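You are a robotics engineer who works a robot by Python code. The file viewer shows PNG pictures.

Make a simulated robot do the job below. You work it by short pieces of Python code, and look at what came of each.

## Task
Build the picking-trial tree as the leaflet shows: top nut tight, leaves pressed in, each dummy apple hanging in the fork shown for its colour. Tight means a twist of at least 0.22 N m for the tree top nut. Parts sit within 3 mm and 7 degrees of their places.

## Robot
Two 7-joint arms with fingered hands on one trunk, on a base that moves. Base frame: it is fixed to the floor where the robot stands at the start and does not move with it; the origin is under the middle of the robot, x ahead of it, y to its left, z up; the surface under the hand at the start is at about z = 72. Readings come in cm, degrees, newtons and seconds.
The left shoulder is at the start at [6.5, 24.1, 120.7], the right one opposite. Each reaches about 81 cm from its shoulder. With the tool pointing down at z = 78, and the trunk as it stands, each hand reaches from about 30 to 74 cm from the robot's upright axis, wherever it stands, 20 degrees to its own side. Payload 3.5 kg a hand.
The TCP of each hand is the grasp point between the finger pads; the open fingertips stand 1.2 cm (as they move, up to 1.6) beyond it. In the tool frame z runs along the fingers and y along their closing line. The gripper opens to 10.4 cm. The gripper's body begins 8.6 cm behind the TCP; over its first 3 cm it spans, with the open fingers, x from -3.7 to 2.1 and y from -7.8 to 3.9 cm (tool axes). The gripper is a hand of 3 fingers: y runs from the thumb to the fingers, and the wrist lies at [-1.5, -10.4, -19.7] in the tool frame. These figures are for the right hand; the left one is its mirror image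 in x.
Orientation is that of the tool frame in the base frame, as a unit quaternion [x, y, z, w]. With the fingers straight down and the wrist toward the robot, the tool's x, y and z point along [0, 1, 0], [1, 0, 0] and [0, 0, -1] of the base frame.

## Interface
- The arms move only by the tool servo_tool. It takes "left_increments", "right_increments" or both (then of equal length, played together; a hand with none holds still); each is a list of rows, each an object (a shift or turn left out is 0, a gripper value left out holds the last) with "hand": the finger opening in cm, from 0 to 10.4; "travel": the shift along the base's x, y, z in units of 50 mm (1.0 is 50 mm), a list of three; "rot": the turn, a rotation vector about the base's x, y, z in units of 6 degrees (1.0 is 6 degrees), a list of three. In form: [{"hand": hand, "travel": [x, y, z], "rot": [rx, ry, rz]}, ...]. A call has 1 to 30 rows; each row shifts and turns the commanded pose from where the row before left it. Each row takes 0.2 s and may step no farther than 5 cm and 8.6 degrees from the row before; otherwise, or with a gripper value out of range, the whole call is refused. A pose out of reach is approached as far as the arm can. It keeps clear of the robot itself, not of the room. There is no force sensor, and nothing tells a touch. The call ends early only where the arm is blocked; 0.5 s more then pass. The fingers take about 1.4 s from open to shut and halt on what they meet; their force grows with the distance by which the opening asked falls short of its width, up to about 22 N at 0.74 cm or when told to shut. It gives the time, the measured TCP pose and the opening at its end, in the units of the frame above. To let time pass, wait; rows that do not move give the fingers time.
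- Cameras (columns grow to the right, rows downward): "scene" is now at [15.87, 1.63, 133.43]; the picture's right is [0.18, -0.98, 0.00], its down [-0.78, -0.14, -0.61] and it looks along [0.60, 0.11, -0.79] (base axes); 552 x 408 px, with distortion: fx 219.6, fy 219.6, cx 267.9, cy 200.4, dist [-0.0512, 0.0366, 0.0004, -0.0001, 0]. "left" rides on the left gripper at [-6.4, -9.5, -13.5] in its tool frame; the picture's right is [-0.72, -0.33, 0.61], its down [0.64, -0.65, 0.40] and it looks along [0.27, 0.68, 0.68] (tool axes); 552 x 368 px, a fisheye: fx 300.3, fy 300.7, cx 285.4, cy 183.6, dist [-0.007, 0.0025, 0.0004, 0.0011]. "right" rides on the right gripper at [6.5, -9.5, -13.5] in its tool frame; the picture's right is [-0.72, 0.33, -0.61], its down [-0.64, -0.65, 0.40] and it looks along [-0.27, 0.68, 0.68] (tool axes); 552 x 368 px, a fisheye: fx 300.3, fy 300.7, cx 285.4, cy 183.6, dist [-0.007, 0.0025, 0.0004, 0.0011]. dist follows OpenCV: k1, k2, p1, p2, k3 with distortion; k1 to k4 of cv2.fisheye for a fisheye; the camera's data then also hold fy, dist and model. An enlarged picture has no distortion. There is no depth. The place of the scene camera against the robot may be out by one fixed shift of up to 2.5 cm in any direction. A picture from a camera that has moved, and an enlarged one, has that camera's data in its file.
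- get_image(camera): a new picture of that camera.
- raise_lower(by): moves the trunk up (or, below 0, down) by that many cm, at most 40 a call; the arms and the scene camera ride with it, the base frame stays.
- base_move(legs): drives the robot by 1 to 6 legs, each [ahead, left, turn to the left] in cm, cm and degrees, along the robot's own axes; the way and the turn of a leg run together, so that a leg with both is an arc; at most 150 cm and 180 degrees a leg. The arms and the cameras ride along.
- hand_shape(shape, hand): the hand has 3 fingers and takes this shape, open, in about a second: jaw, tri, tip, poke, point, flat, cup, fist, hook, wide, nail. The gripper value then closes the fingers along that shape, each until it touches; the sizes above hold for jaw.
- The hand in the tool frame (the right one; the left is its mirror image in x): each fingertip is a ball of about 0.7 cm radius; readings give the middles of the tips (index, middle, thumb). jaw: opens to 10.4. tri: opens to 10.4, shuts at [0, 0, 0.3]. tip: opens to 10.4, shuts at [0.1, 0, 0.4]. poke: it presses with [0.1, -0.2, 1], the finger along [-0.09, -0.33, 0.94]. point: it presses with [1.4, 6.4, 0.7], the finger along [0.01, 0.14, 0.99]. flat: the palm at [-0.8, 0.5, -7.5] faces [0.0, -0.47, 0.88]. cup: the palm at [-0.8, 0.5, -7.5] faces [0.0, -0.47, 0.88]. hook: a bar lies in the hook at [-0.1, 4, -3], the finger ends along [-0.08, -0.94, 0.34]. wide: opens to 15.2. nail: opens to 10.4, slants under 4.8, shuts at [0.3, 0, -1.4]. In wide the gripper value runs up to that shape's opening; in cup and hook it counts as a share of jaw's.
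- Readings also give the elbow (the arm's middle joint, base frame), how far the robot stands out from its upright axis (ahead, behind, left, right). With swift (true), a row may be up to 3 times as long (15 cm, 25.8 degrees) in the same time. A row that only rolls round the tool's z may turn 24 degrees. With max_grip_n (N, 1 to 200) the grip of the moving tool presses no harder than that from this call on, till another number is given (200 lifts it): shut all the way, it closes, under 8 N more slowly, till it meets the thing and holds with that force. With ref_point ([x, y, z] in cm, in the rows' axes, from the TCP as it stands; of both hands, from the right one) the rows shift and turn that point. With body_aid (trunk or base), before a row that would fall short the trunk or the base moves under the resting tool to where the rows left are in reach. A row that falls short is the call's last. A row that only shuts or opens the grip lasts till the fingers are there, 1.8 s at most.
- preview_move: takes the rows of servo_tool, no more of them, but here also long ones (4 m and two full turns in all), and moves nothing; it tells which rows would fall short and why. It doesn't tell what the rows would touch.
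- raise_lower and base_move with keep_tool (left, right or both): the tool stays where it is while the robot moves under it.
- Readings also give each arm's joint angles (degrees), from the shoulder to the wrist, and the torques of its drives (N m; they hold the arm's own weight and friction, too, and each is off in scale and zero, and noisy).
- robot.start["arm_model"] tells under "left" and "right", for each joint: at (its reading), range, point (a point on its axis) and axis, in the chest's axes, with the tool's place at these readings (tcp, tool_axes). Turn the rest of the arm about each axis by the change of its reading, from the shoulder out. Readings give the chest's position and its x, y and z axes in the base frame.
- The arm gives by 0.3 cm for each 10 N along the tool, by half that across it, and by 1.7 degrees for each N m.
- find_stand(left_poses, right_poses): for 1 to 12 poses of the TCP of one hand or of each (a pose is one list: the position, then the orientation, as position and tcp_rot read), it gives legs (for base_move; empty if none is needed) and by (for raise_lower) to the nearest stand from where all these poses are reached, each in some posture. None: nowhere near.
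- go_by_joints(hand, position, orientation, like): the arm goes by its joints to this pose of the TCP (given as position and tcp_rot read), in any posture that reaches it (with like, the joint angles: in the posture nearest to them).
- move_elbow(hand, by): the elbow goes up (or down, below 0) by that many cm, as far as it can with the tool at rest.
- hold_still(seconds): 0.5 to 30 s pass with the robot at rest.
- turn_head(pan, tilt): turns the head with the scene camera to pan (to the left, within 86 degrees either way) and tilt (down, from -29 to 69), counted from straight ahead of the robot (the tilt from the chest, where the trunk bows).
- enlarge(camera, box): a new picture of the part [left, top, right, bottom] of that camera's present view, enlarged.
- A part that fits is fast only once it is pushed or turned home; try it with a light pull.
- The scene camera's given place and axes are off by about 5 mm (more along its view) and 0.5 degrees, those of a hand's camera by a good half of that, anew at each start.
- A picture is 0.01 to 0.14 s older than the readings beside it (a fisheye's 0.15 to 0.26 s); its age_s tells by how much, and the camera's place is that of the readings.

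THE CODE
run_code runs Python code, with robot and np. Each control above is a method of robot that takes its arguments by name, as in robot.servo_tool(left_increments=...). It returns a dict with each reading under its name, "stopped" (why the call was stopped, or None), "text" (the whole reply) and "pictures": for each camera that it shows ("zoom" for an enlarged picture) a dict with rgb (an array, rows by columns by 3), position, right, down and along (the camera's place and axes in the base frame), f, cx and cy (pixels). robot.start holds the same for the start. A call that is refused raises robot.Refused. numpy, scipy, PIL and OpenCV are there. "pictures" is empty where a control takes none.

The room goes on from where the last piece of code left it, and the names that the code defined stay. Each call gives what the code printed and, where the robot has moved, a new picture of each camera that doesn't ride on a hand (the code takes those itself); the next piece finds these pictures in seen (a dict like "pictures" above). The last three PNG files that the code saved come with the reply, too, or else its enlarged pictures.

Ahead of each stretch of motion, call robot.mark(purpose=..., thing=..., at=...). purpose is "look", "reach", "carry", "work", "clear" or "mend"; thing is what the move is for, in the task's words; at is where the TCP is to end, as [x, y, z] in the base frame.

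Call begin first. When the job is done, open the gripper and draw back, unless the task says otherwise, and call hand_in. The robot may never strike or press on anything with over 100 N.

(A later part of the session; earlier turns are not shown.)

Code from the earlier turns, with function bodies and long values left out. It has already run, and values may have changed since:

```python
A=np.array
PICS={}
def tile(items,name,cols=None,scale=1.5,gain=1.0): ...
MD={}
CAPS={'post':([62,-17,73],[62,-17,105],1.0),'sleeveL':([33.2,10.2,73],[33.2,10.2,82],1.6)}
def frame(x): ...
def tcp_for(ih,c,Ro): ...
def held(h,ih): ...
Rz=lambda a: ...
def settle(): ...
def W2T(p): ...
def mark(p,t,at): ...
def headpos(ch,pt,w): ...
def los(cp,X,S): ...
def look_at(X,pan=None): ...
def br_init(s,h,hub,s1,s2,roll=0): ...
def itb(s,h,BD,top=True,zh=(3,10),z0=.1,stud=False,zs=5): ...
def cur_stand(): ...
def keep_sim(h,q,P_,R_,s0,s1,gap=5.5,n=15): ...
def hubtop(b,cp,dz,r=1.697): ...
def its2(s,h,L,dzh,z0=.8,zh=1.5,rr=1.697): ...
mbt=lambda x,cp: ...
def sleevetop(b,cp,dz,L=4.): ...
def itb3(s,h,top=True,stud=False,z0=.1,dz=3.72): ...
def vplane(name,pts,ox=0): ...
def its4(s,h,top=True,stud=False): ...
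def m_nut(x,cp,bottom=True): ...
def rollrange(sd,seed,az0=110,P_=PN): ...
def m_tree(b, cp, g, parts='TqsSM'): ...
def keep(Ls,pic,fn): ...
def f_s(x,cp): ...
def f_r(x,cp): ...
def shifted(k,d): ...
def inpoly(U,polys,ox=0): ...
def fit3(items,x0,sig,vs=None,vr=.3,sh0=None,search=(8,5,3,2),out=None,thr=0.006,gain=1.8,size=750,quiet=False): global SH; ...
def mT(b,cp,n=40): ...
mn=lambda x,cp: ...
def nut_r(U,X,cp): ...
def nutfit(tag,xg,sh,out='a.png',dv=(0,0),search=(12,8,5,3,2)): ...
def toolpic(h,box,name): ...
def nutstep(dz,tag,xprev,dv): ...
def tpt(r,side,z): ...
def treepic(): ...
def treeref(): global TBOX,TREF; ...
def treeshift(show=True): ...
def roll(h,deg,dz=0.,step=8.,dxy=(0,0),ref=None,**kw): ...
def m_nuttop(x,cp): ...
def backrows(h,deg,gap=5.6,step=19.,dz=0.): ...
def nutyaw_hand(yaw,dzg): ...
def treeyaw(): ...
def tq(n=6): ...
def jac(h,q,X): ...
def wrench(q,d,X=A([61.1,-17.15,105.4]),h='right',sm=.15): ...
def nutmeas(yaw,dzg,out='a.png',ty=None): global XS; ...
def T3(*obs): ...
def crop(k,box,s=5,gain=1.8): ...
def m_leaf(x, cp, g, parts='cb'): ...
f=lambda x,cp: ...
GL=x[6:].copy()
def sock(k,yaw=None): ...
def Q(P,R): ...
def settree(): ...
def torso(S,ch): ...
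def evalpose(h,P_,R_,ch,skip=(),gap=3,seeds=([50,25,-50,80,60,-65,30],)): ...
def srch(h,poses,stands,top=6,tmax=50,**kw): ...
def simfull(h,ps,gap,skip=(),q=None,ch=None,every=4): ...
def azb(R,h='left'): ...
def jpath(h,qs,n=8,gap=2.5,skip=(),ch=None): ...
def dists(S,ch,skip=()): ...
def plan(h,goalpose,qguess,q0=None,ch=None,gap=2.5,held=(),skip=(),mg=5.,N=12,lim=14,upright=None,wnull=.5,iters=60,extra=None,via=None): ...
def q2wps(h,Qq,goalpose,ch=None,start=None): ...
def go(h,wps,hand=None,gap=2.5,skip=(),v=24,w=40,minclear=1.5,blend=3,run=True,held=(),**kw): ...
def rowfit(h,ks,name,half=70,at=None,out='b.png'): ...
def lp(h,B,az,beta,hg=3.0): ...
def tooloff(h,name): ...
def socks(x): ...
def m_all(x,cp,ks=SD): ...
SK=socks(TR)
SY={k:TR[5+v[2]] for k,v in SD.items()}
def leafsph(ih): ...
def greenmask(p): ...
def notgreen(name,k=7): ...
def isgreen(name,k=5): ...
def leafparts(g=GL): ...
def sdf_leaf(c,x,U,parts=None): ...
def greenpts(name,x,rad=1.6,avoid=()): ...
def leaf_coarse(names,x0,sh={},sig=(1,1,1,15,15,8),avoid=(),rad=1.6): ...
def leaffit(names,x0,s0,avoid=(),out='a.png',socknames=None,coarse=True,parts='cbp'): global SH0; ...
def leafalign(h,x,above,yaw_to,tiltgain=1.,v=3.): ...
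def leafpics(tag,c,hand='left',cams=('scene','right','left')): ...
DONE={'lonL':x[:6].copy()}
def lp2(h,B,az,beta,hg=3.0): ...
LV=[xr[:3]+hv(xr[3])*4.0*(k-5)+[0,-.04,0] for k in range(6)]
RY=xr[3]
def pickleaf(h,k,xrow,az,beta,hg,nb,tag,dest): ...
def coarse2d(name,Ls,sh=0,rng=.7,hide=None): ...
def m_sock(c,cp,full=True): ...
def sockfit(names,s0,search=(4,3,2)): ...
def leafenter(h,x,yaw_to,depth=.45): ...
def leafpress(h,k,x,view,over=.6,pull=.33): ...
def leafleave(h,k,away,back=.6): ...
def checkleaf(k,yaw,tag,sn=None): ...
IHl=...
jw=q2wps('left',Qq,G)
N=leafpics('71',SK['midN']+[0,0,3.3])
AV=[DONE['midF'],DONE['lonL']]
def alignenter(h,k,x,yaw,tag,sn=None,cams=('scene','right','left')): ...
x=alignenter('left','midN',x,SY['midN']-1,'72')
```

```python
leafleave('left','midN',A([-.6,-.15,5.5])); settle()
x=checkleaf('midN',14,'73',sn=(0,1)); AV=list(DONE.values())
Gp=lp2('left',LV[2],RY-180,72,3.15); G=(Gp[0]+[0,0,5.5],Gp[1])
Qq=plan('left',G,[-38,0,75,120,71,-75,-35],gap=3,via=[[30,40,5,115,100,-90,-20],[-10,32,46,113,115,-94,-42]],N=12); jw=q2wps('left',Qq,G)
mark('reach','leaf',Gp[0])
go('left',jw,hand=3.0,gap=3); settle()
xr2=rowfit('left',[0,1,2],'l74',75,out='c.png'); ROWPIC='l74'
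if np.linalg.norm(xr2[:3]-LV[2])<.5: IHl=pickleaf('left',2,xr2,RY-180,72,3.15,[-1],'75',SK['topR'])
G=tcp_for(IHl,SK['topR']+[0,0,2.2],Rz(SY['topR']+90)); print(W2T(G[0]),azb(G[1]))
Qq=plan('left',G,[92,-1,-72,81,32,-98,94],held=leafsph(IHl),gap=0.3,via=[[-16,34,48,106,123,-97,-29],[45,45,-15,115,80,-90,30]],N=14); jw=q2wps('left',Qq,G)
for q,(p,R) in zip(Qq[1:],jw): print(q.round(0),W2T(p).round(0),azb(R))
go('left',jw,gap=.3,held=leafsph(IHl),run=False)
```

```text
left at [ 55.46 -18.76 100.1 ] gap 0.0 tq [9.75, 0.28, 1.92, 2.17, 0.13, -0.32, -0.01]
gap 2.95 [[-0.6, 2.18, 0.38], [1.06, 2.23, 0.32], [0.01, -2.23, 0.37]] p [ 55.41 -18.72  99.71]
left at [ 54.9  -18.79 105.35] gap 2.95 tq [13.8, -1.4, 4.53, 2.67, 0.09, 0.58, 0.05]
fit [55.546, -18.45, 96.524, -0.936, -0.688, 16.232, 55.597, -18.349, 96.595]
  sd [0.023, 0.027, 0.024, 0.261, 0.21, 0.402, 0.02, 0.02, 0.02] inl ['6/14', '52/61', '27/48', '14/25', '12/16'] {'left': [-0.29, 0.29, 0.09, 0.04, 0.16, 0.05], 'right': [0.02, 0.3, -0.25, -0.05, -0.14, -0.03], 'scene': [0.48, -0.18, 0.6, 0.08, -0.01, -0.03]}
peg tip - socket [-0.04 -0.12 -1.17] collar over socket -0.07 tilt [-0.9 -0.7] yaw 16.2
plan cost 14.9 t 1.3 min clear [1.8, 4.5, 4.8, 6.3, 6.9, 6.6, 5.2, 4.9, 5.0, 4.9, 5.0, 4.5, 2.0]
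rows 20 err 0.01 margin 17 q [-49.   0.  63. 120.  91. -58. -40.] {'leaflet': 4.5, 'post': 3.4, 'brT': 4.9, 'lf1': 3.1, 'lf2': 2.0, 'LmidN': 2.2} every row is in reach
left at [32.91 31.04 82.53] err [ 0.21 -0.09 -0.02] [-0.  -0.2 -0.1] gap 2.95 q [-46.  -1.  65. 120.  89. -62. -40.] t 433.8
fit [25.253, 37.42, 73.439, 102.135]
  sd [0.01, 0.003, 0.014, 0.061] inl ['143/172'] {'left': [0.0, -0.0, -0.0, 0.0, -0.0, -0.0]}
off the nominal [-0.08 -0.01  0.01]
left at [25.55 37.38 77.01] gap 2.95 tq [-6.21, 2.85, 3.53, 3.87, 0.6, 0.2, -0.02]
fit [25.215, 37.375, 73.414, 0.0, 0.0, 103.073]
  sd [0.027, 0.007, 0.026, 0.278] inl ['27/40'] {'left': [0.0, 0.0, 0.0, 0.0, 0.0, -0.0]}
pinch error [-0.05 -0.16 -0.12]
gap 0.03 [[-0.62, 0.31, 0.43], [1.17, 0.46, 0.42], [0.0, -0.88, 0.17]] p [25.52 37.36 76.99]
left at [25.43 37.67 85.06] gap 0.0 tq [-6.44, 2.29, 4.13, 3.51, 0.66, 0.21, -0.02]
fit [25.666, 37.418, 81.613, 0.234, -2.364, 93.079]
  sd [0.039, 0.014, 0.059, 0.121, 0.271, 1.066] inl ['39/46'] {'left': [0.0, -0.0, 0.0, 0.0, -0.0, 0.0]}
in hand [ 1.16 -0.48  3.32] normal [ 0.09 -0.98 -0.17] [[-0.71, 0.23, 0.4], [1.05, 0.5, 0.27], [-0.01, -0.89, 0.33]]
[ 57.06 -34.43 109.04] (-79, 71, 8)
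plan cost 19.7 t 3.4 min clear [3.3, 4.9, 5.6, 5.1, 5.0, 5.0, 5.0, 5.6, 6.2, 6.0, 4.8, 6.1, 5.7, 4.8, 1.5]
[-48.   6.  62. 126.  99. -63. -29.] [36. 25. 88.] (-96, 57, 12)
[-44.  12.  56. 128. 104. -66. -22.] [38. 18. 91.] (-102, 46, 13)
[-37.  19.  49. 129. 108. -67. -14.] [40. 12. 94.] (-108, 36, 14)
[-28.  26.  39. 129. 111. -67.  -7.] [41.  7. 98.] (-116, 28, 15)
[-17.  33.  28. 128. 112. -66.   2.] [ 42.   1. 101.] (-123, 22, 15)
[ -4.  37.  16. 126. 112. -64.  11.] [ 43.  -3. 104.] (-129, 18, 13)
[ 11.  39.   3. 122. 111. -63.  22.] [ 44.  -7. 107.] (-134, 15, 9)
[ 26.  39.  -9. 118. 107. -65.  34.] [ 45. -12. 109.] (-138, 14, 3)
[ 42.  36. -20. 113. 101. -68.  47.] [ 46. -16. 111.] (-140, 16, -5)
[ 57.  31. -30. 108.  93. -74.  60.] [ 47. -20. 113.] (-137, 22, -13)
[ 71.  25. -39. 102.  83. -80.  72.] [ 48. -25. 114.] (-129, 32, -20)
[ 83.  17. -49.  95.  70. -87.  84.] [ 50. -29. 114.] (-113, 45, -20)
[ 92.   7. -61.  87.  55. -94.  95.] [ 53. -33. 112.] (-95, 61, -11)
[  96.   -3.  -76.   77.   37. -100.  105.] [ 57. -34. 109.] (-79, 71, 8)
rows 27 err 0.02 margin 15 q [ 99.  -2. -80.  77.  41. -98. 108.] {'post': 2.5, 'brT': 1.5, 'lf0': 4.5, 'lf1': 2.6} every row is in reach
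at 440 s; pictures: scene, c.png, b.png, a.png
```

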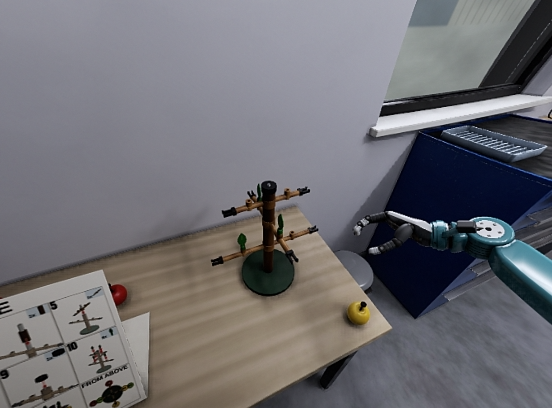

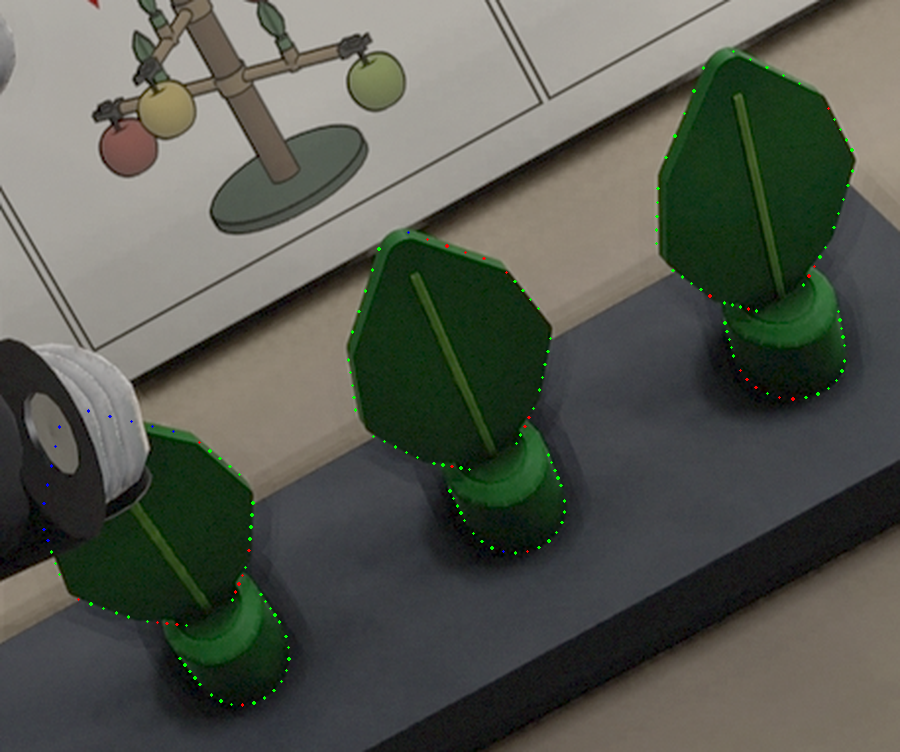

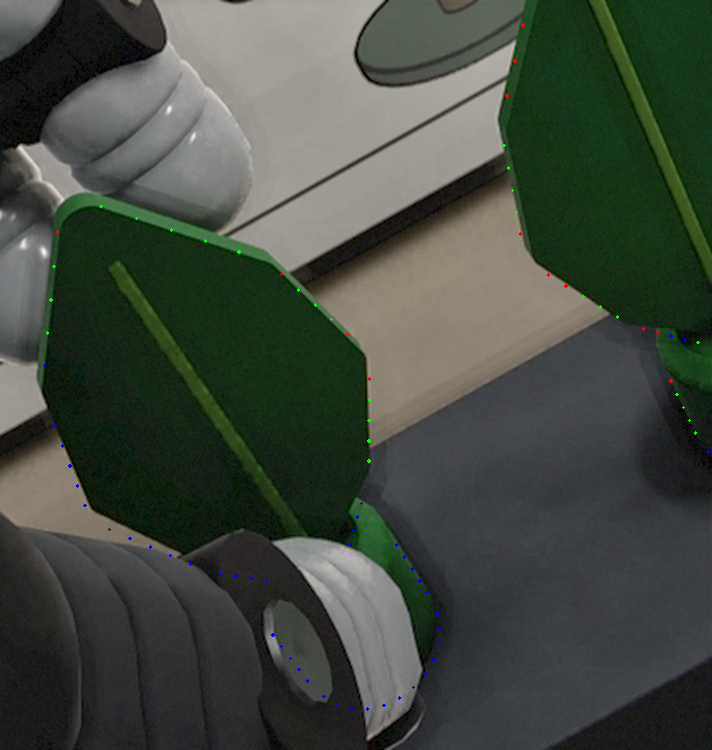

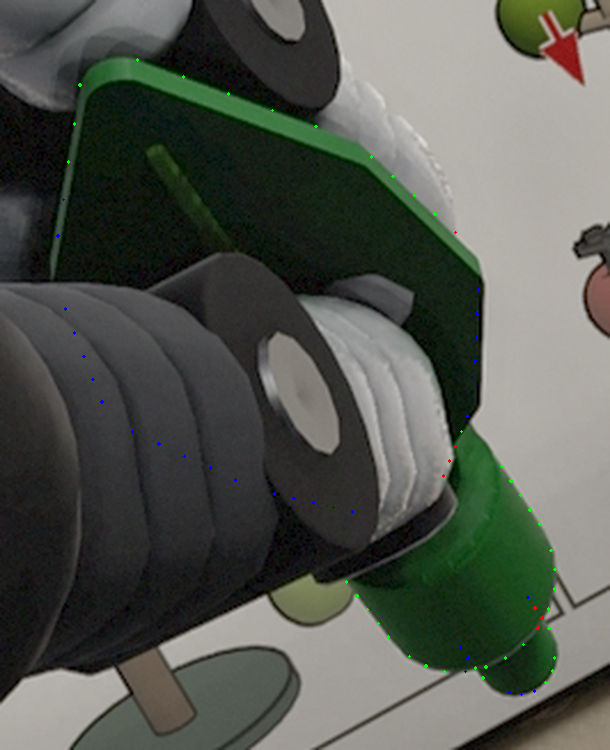

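```python
Qq=plan('left',G,[92,-1,-72,81,32,-98,94],held=leafsph(IHl),gap=0.3,via=[[-16,34,48,106,123,-97,-29],[45,45,-15,115,80,-90,30]],N=14,upright=IHl[1][:,2]*1.0); jw=q2wps('left',Qq,G)
for q,(p,R) in zip(Qq[1:],jw): print(q.round(0),W2T(p).round(0),azb(R))
go('left',jw,gap=.3,held=leafsph(IHl),minclear=1.3); settle()
N=leafpics('76',SK['topR']+[0,0,3.3]); tile([PICS[n] for n in N],'b.png',gain=1.6,cols=3,scale=1.1)
SH0={'scene':A([-.2,-.03,.1]),'right':A([0,0,-.1])}
x=leaffit(N,held('left',IHl),SK['topR'],avoid=AV)
```

```text
plan cost 23.8 t 2.2 min clear [3.3, 4.7, 4.9, 4.9, 5.0, 5.5, 6.8, 9.1, 9.3, 6.3, 5.3, 6.7, 6.0, 4.4, 1.5]
[-49.  14.  60. 127.  95. -67. -38.] [36. 25. 87.] (-113, 70, 10)
[-44.  27.  53. 129.  96. -73. -37.] [38. 19. 89.] (-133, 70, 9)
[-36.  39.  42. 130.  97. -75. -35.] [39. 14. 90.] (-150, 70, 9)
[-25.  50.  30. 130.  98. -75. -31.] [40.  9. 92.] (-161, 69, 9)
[-10.  57.  16. 130.  99. -73. -25.] [41.  5. 94.] (-167, 69, 9)
[  6.  59.   3. 130.  99. -73. -17.] [42.  1. 97.] (-168, 69, 9)
[ 23.  56.  -8. 131.  97. -75.  -7.] [ 43.  -3. 100.] (-168, 68, 10)
[ 39.  49. -18. 130.  92. -78.   4.] [ 43.  -7. 103.] (-167, 68, 10)
[ 52.  41. -27. 127.  85. -82.  17.] [ 44. -12. 107.] (-164, 69, 9)
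[ 64.  31. -34. 123.  76. -87.  31.] [ 45. -18. 110.] (-157, 70, 7)
[ 73.  22. -41. 117.  65. -91.  45.] [ 46. -23. 112.] (-145, 71, 5)
[ 80.  13. -48. 107.  53. -97.  61.] [ 48. -28. 113.] (-128, 72, 3)
[  85.    3.  -55.   95.   39. -102.   78.] [ 52. -32. 112.] (-106, 72, 2)
[  87.   -6.  -64.   77.   23. -105.   96.] [ 57. -34. 109.] (-79, 71, 8)
rows 29 err 0.01 margin 11 q [  89.   -5.  -66.   77.   25. -104.   98.] {'leaflet': 4.9, 'post': 2.3, 'brT': 1.5, 'lf0': 4.6, 'lf1': 2.7, 'LmidN': 4.9} every row is in reach
left at [ 56.85 -34.63 109.02] err [-0.16 -0.24 -0.02] [-0.1  0.1  0.1] gap 0.0 q [  95.   -3.  -75.   78.   35. -101.  105.] t 445.9
fit [62.841, -21.903, 105.579, 1.039, -3.512, 104.071, 62.948, -21.671, 103.287]
  sd [0.022, 0.021, 0.022, 0.176, 0.206, 0.643, 0.02, 0.02, 0.02] inl ['30/31', '43/56', '45/54', '28/32', '21/32', '27/28'] {'left': [0.03, 0.01, -0.01, -0.03, 0.01, 0.02], 'right': [-0.18, 0.04, -0.17, -0.06, -0.03, 0.02], 'scene': [-0.26, -0.03, 0.1, 0.03, 0.01, -0.04]}
peg tip - socket [-0.04 -0.21  1.19] collar over socket 2.29 tilt [ 1.  -3.5] yaw 104.1
at 446 s; pictures: scene, b.png, a.png
```

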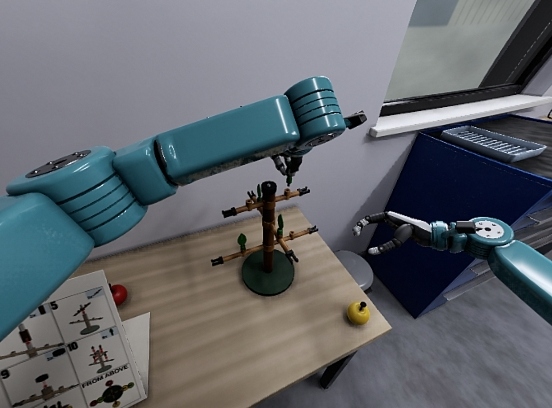

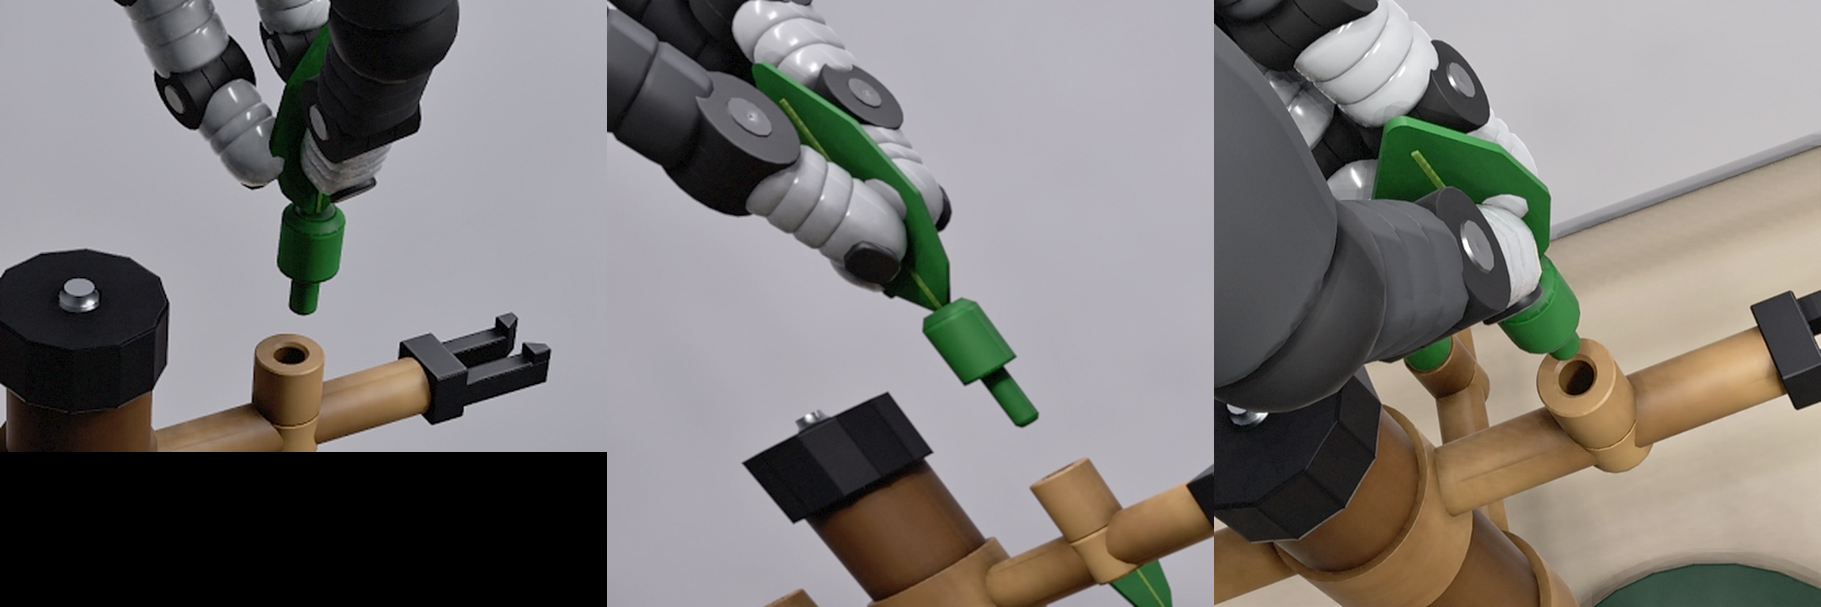

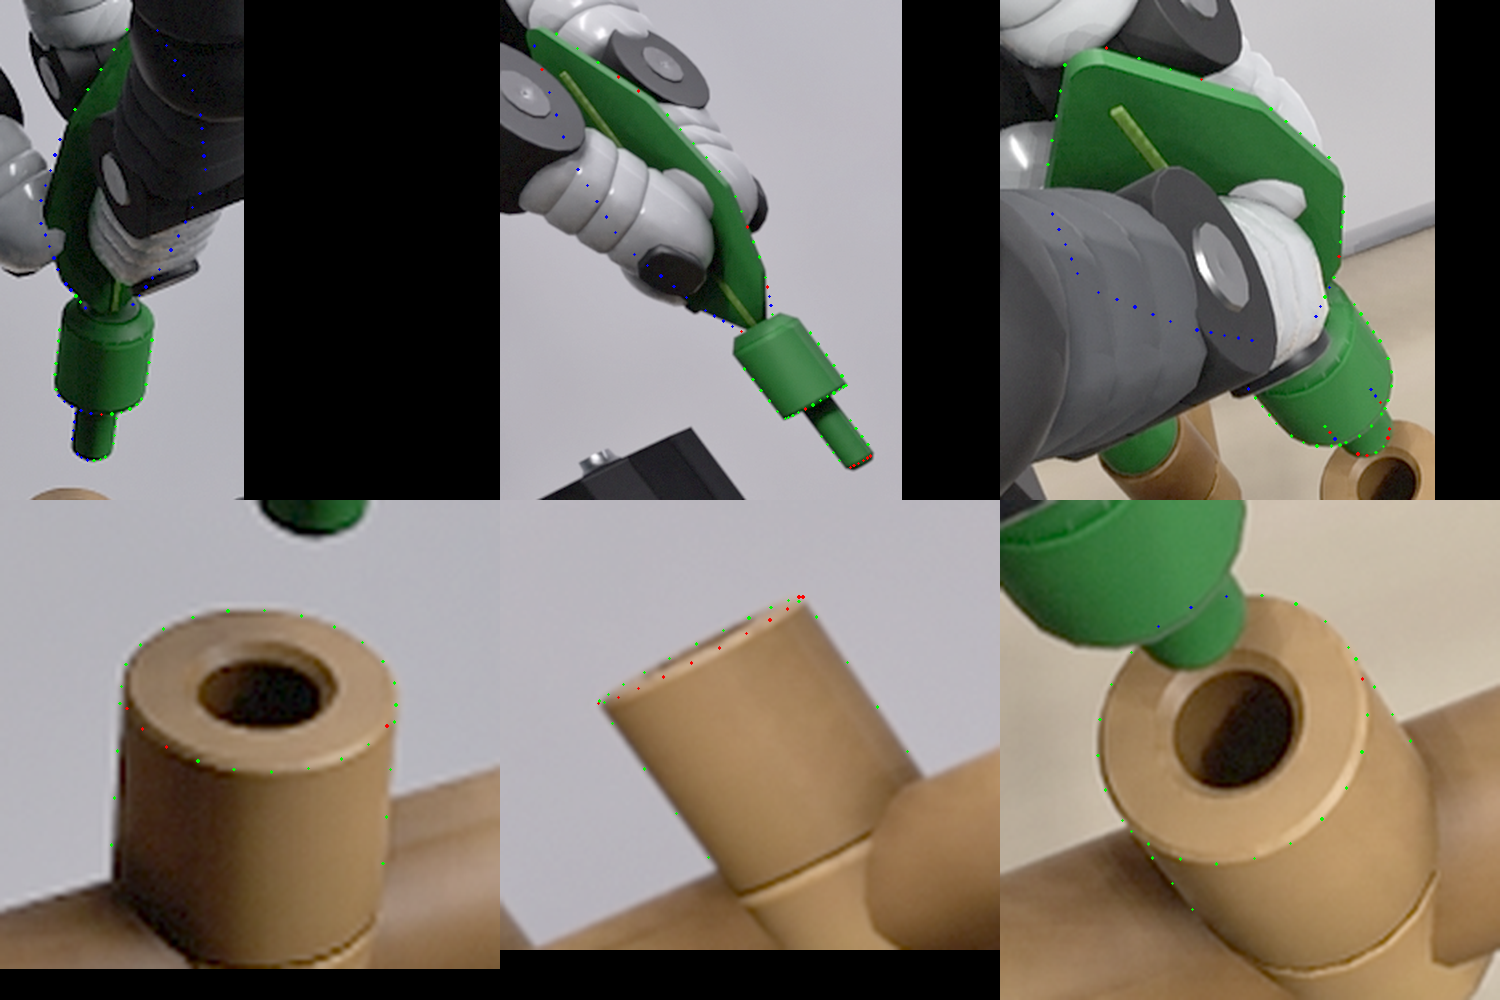

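```python
x=alignenter('left','topR',x,SY['topR']+90,'77')
```

```text
left at [ 63.27 -21.68 108.15] gap 0.0 tq [14.34, -0.36, 5.25, 0.62, -0.63, 0.07, -0.03]
fit [63.139, -21.707, 104.722, -0.089, -0.153, 104.733, 62.948, -21.671, 103.288]
  sd [0.021, 0.021, 0.021, 0.182, 0.214, 0.704, 0.02, 0.02, 0.02] inl ['27/28', '42/53', '49/54', '25/28', '24/32', '23/25'] {'left': [0.01, -0.04, -0.03, 0.07, -0.04, 0.03], 'right': [-0.16, 0.04, -0.2, 0.17, -0.14, 0.01], 'scene': [-0.27, -0.02, 0.11, -0.08, 0.02, -0.04]}
peg tip - socket [ 0.19 -0.04  0.34] collar over socket 1.43 tilt [-0.1 -0.2] yaw 104.7
left at [ 62.83 -21.64 107.54] gap 0.0 tq [12.87, 0.17, 4.84, -0.02, -0.38, 0.14, -0.11]
fit [62.89, -21.659, 104.099, -1.003, -1.999, 103.539, 62.949, -21.67, 103.287]
  sd [0.021, 0.021, 0.021, 0.189, 0.224, 0.648, 0.02, 0.02, 0.02] inl ['22/23', '35/42', '39/45', '23/27', '16/26', '21/23'] {'left': [-0.03, 0.02, 0.0, 0.07, -0.04, -0.0], 'right': [-0.21, -0.01, -0.17, 0.0, -0.08, 0.01], 'scene': [-0.37, 0.01, 0.18, -0.07, 0.04, -0.01]}
peg tip - socket [-0.02 -0.01 -0.29] collar over socket 0.81 tilt [-1. -2.] yaw 103.5
at 449 s; pictures: scene, b.png, a.png
```

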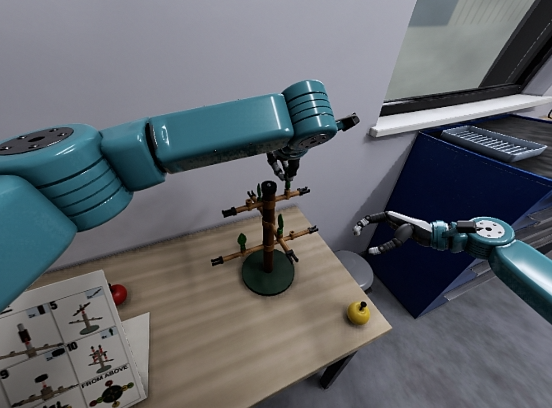

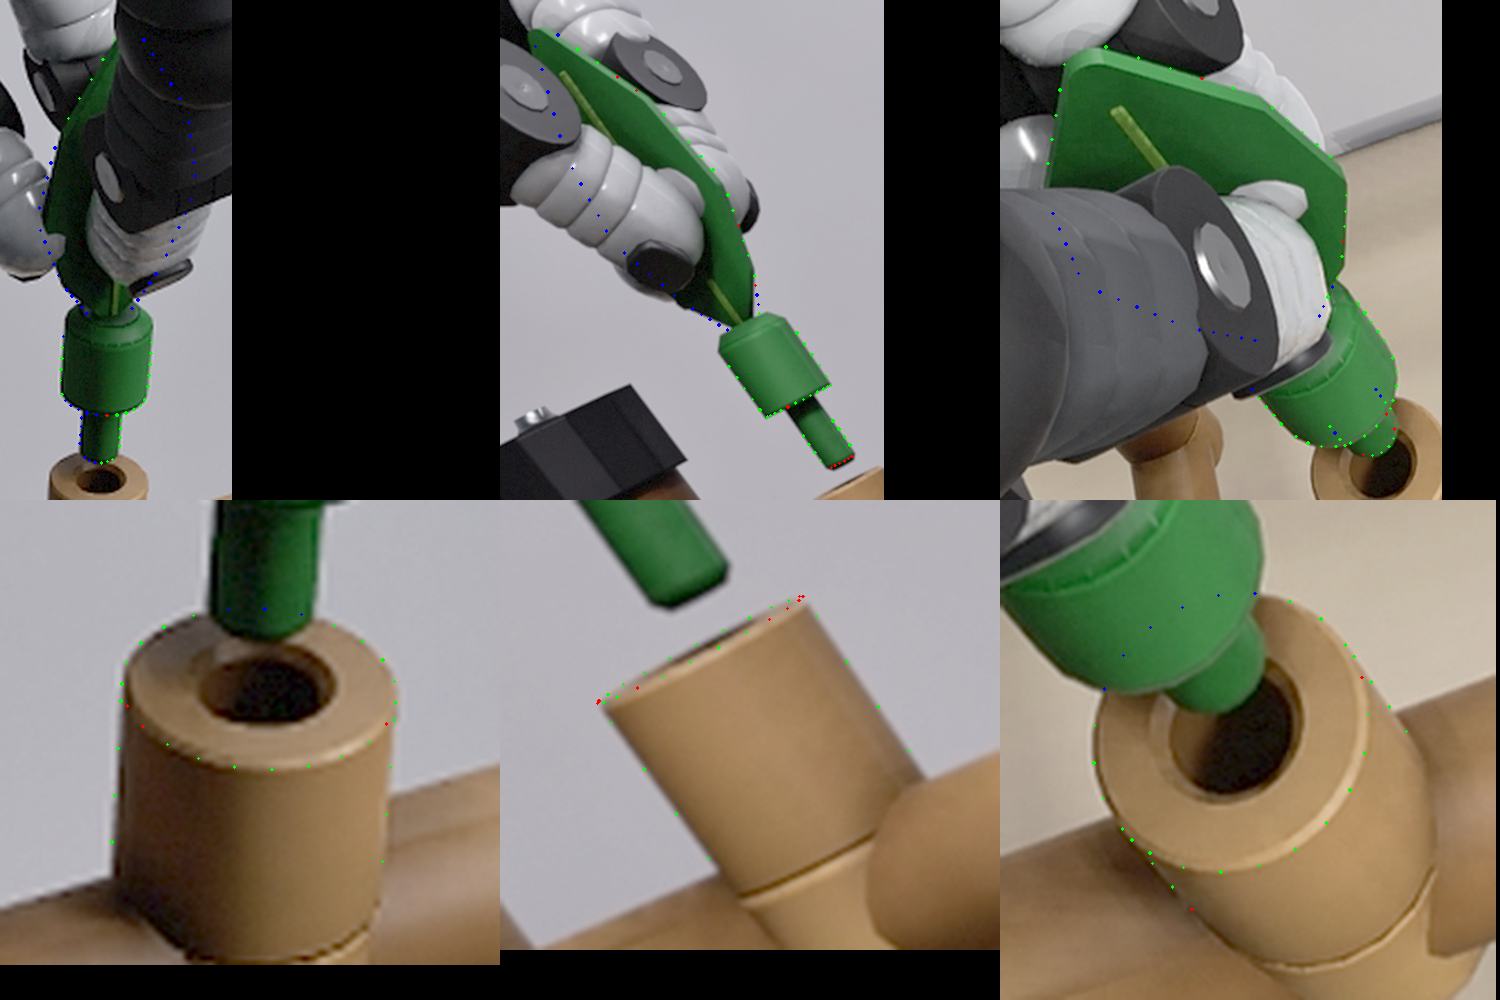

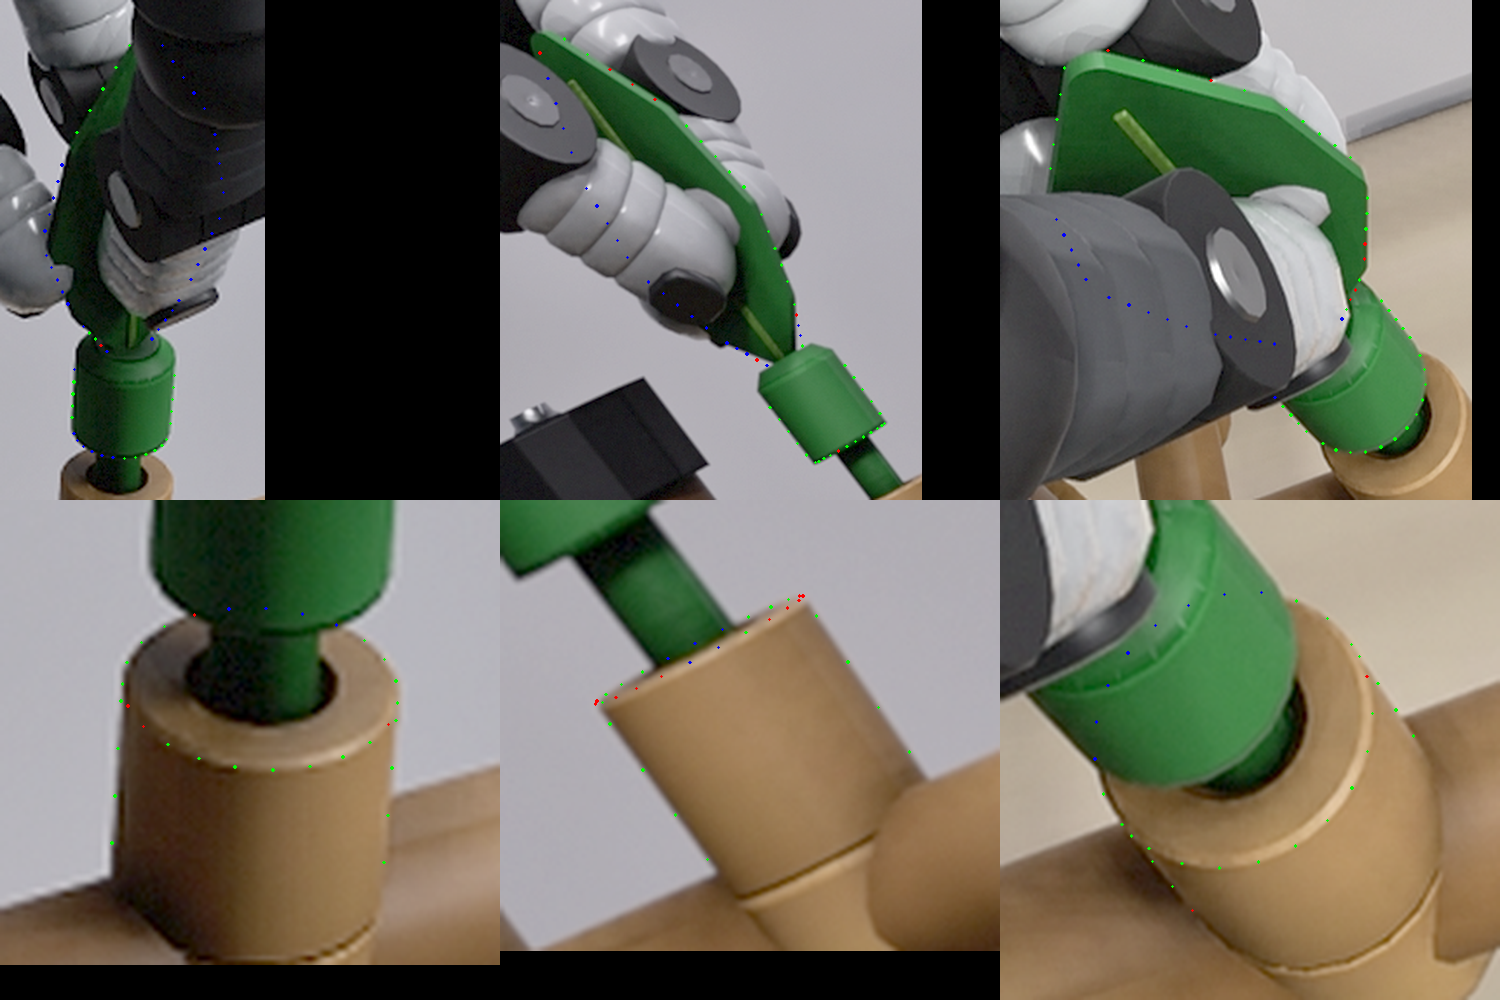

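```python
import inspect
F=leafpress('left','topR',x,'right')
```

```text
left at [ 62.96 -21.55 106.69] gap 0.0 tq [8.1, 0.41, 1.95, 0.08, 0.92, -0.22, -0.29]
[-0.86  0.55 -8.86 -0.01  0.01 -0.01] [0.96 0.73 1.   0.1  0.1  0.09]
left at [ 62.95 -21.61 106.65] gap 0.0 tq [15.23, -0.05, 5.69, 0.45, -0.96, 0.09, 0.06]
[-0.02  0.29  4.6  -0.01  0.   -0.05] [0.95 0.72 1.   0.1  0.1  0.09]
at 452 s; pictures: scene, a.png
```

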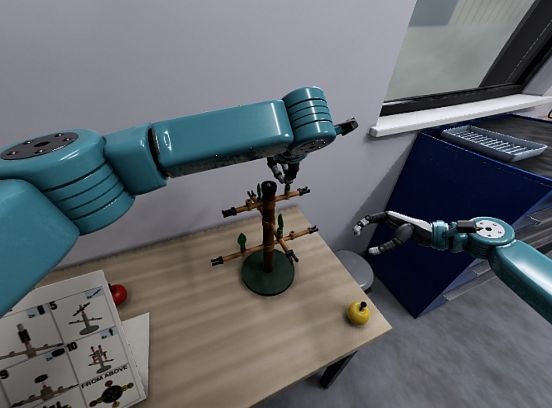

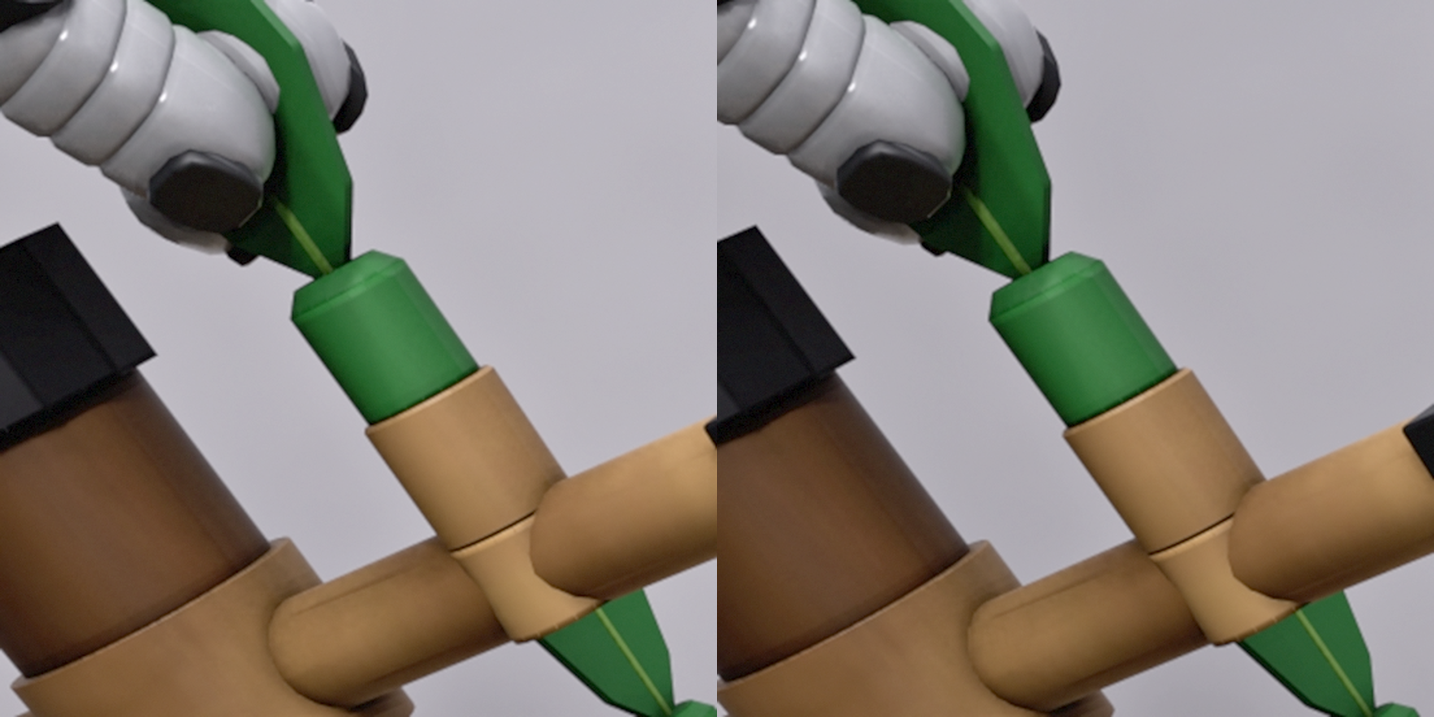

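```python
leafleave('left','topR',A([0,0,5.5])); settle()
xc=checkleaf('topR',105,'c4'); AV=list(DONE.values())
```

```text
left at [ 63.07 -21.63 106.52] gap 0.0 tq [11.01, 0.78, 3.55, 0.66, 0.03, -0.1, -0.06]
gap 2.95 [[-0.59, 2.2, 0.43], [1.11, 2.2, 0.33], [-0.01, -2.25, 0.33]] p [ 63.02 -21.65 106.2 ]
left at [ 63.   -21.62 111.84] gap 2.97 tq [14.86, 1.68, 5.52, -0.63, -0.64, 0.03, -0.06]
fit [62.944, -21.674, 103.274, 0.392, -0.393, 105.805, 62.945, -21.673, 103.29]
  sd [0.022, 0.021, 0.022, 0.214, 0.237, 0.37, 0.02, 0.02, 0.02] inl ['47/56', '56/60', '5/12', '20/24', '11/15', '13/22'] {'left': [0.32, 0.35, 0.24, -0.03, -0.05, 0.03], 'right': [-0.06, 0.11, -0.22, 0.09, 0.2, -0.0], 'scene': [-0.1, -0.07, -0.03, -0.03, -0.21, -0.03]}
peg tip - socket [ 0.01  0.01 -1.12] collar over socket -0.02 tilt [ 0.4 -0.4] yaw 105.8
at 456 s; pictures: scene, b.png
```

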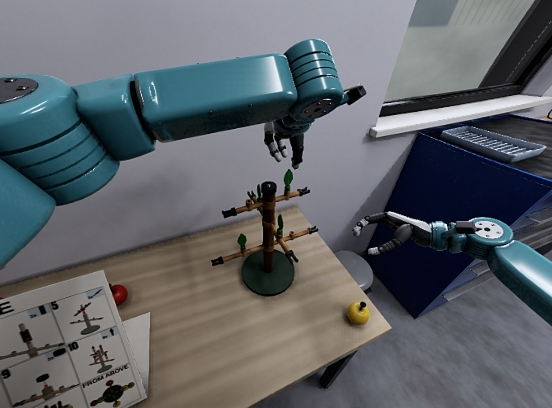

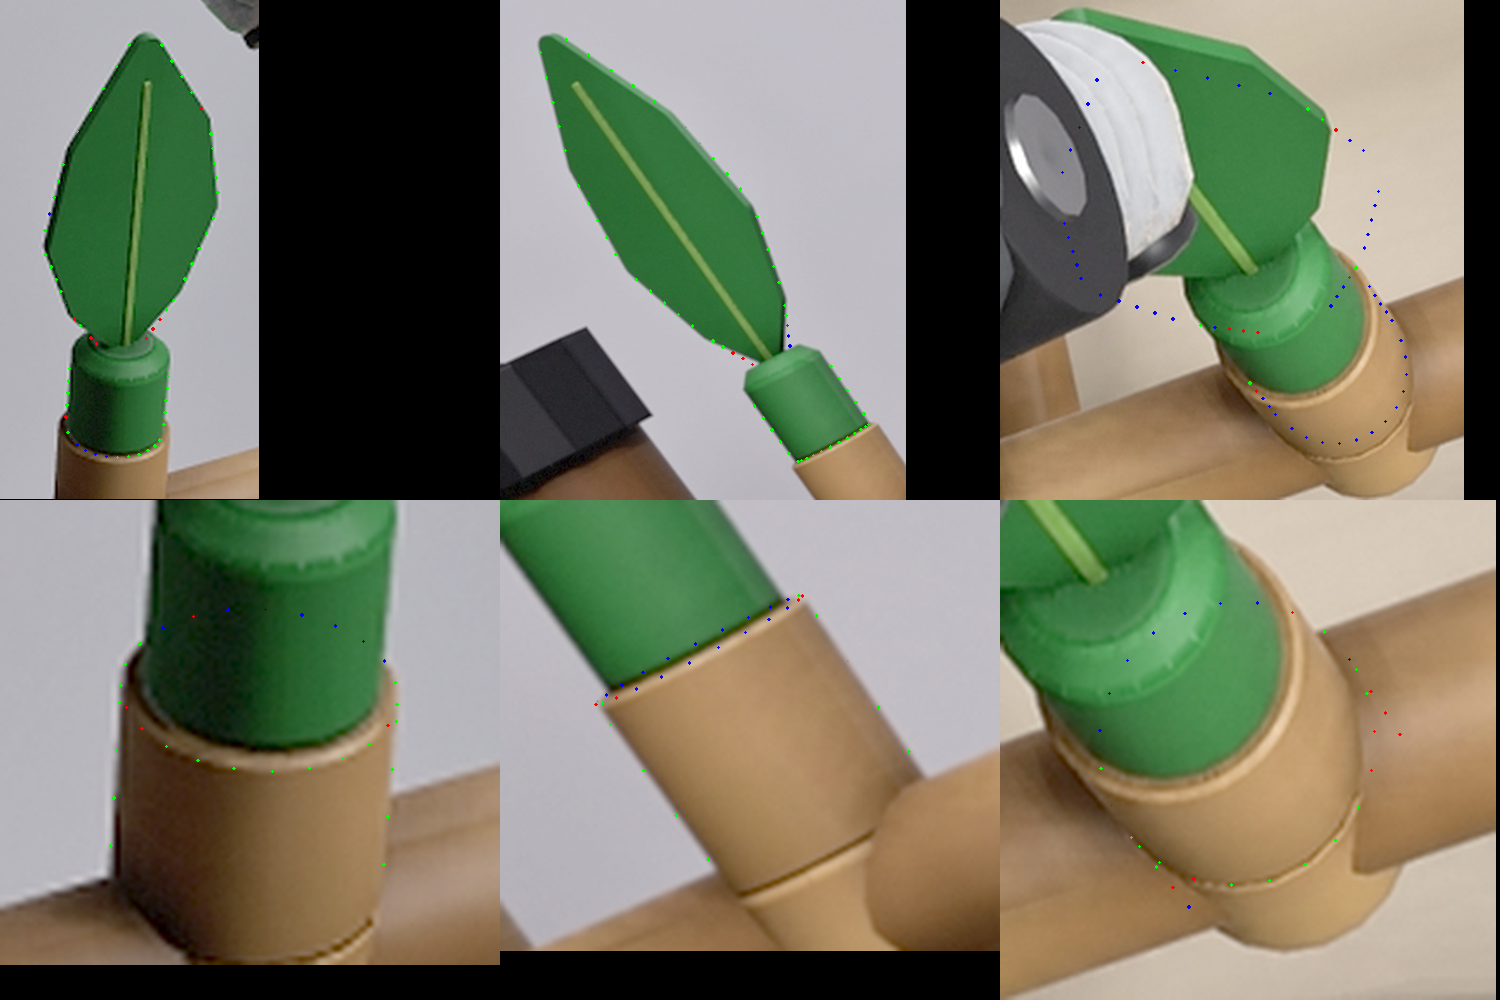

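```python
print(RY,[W2T(v).round(1) for v in (LV if isinstance(LV,list) else LV.values())], list(CAPS))
Gp=lp2('left',LV[1],RY-180,55,3.0); G=(Gp[0]+[0,0,5.5],Gp[1])
Qq=plan('left',G,[-38,0,75,120,71,-75,-35],gap=3,via=[[30,40,5,115,100,-90,-20],[-10,32,46,113,115,-94,-42]],N=12)
print(Qq.round(0)); jw=q2wps('left',Qq,G); go('left',jw,hand=3.0,gap=3,run=False)
```

```text
102.28520214210698 [array([32.6, 23.3, 73.4]), array([32.6, 27.3, 73.4]), array([32.6, 31.3, 73.4]), array([32.6, 35.3, 73.4]), array([32.6, 39.3, 73.4]), array([32.5, 43.3, 73.4])] ['post', 'aR1', 'aY', 'aG1', 'aG2', 'aR2', 'brL', 'brM', 'aY2', 'brT', 'lf0', 'lf1', 'rack', 'LlonL', 'LmidF', 'LmidN', 'LtopR']
plan cost 23.8 t 3.3 min clear [1.7, 4.5, 6.6, 7.6, 6.0, 5.2, 5.2, 4.9, 4.9, 5.2, 5.1, 5.5, 2.0]
[[109.  -2. -87.  74.  56. -93. 110.]
 [101.  15. -70.  78.  78. -89.  95.]
 [ 88.  28. -56.  83.  97. -82.  79.]
 [ 71.  36. -43.  89. 112. -75.  61.]
 [ 53.  42. -30.  97. 122. -69.  42.]
 [ 35.  46. -17. 106. 127. -64.  24.]
 [ 16.  48.  -2. 113. 129. -62.   8.]
 [ -1.  48.  14. 119. 127. -64.  -5.]
 [-18.  42.  28. 122. 124. -67. -15.]
 [-31.  34.  38. 122. 121. -68. -22.]
 [-42.  24.  46. 120. 117. -68. -29.]
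 [-48.  14.  52. 117. 112. -64. -35.]
 [-52.   4.  55. 114. 107. -57. -41.]]
rows 30 err 0.01 margin 8 q [-58.   9.  50. 114. 114. -49. -45.] {'leaflet': 4.8, 'post': 4.3, 'lf0': 3.3, 'lf1': 2.0, 'LtopR': 2.0} every row is in reach
at 456 s; pictures: scene
```

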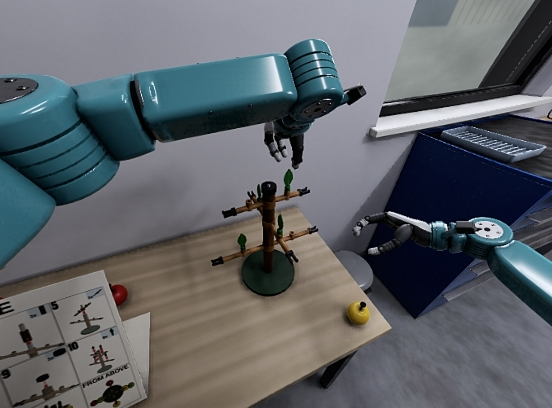

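```python
print(MD['left']['rng'])
q=go('left',jw+[Gp],hand=3.0,gap=3,run=False)
```

```text
[[ -66.  170.]
 [ -23.  147.]
 [-147.  147.]
 [   2.  144.]
 [-164.  164.]
 [-115.  115.]
 [-172.  172.]]
rows 31 err 0.02 margin 8 q [-51.   9.  46. 104. 113. -50. -52.] {'leaflet': 3.7, 'table': 3.4, 'post': 4.3, 'lf0': 2.3, 'lf1': -0.0, 'rack': 2.5, 'LtopR': 2.0} every row is in reach
at 456 s; pictures: scene
```

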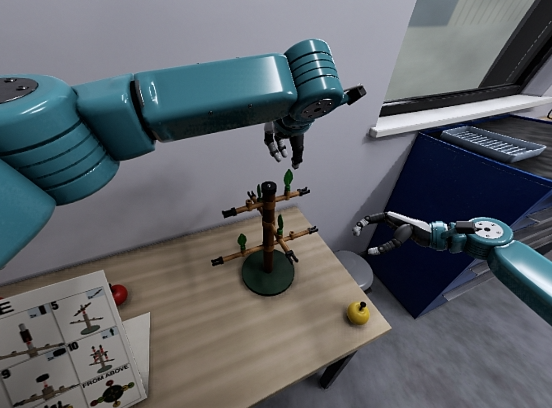

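```python
mark('reach','leaf',Gp[0]); go('left',jw,hand=3.0,gap=3); settle()
xr2=rowfit('left',[0,1],'lr5',75); ROWPIC='lr5'; print(xr2)
```

```text
rows 30 err 0.01 margin 8 q [-58.   9.  50. 114. 114. -49. -45.] {'leaflet': 4.8, 'post': 4.3, 'lf0': 3.3, 'lf1': 2.0, 'LtopR': 2.0} every row is in reach
left at [32.58 27.21 82.23] err [-0.14 -0.13 -0.19] [-0.2  0.3  0.1] gap 2.97 q [-53.   5.  55. 114. 108. -56. -41.] t 462.9
fit [26.107, 33.503, 73.428, 102.23]
  sd [0.019, 0.004, 0.025, 0.126] inl ['79/97'] {'left': [0.0, -0.0, 0.0, 0.0, -0.0, -0.0]}
off the nominal [-0.07 -0.02 -0.01]
[ 26.11  33.5   73.43 102.23]
at 463 s; pictures: scene, b.png
```

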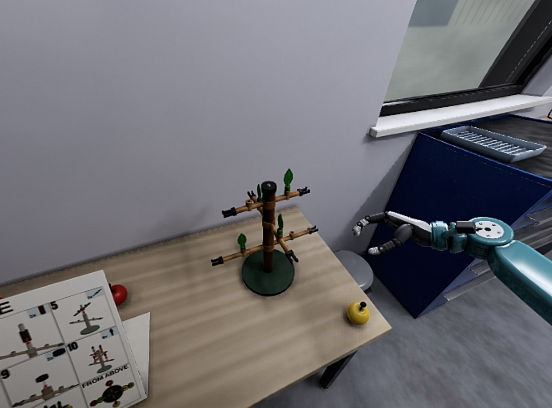

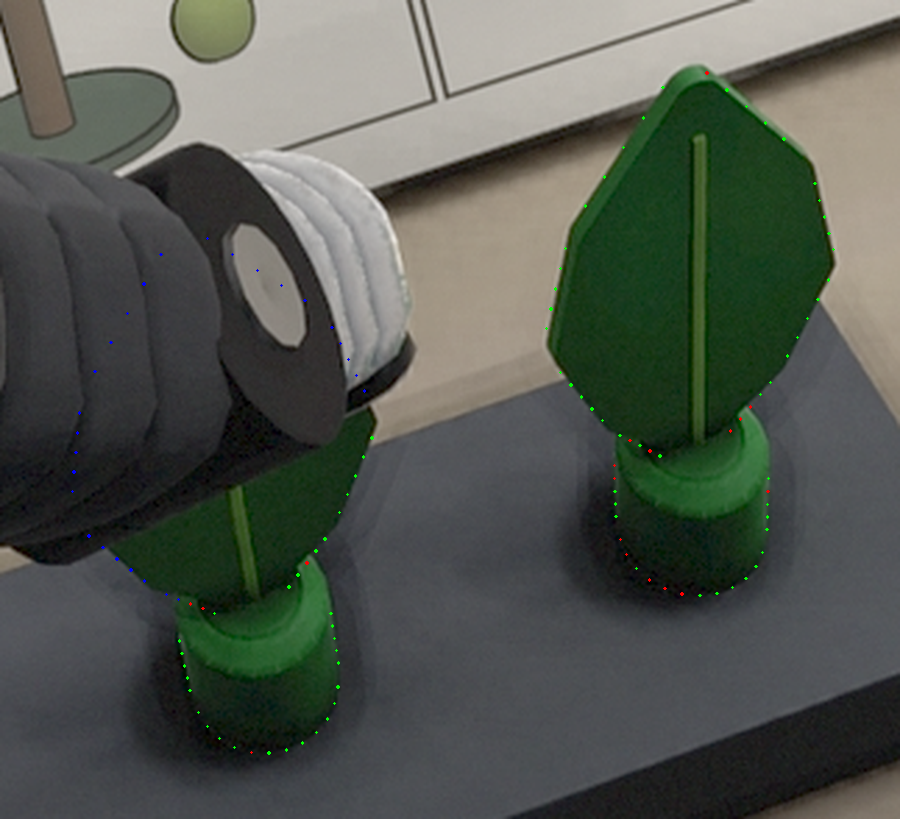

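```python
IHl=pickleaf('left',1,xr2,RY-180,55,3.0,[-1],'p5',SK['topL'])
```

```text
left at [26.21 33.63 77.03] gap 2.97 tq [-6.38, 2.91, 3.73, 4.0, 0.64, 0.03, 0.06]
fit [26.148, 33.387, 73.56, 0.0, 0.0, 102.376]
  sd [0.039, 0.004, 0.033, 0.218] inl ['36/53'] {'left': [-0.0, 0.0, -0.0, 0.0, -0.0, -0.0]}
pinch error [-0.09 -0.13  0.06]
gap 0.01 [[-0.62, 0.48, 0.38], [1.12, 0.28, 0.44], [-0.04, -0.85, 0.29]] p [26.19 33.63 77.07]
left at [26.24 33.59 85.08] gap 0.01 tq [-6.25, 2.24, 3.89, 3.3, 0.79, 0.04, -0.07]
fit [26.802, 33.04, 81.535, -3.838, -10.919, 93.601]
  sd [0.051, 0.004, 0.069, 0.1, 0.276, 1.338] inl ['28/39'] {'left': [-0.0, 0.0, 0.0, -0.0, 0.0, 0.0]}
in hand [ 1.54 -0.05  3.08] normal [ 0.15 -0.98 -0.08] [[-0.43, 0.35, 0.38], [1.18, 0.2, 0.43], [-0.01, -0.85, 0.23]]
at 469 s; pictures: scene, b.png, a.png
```

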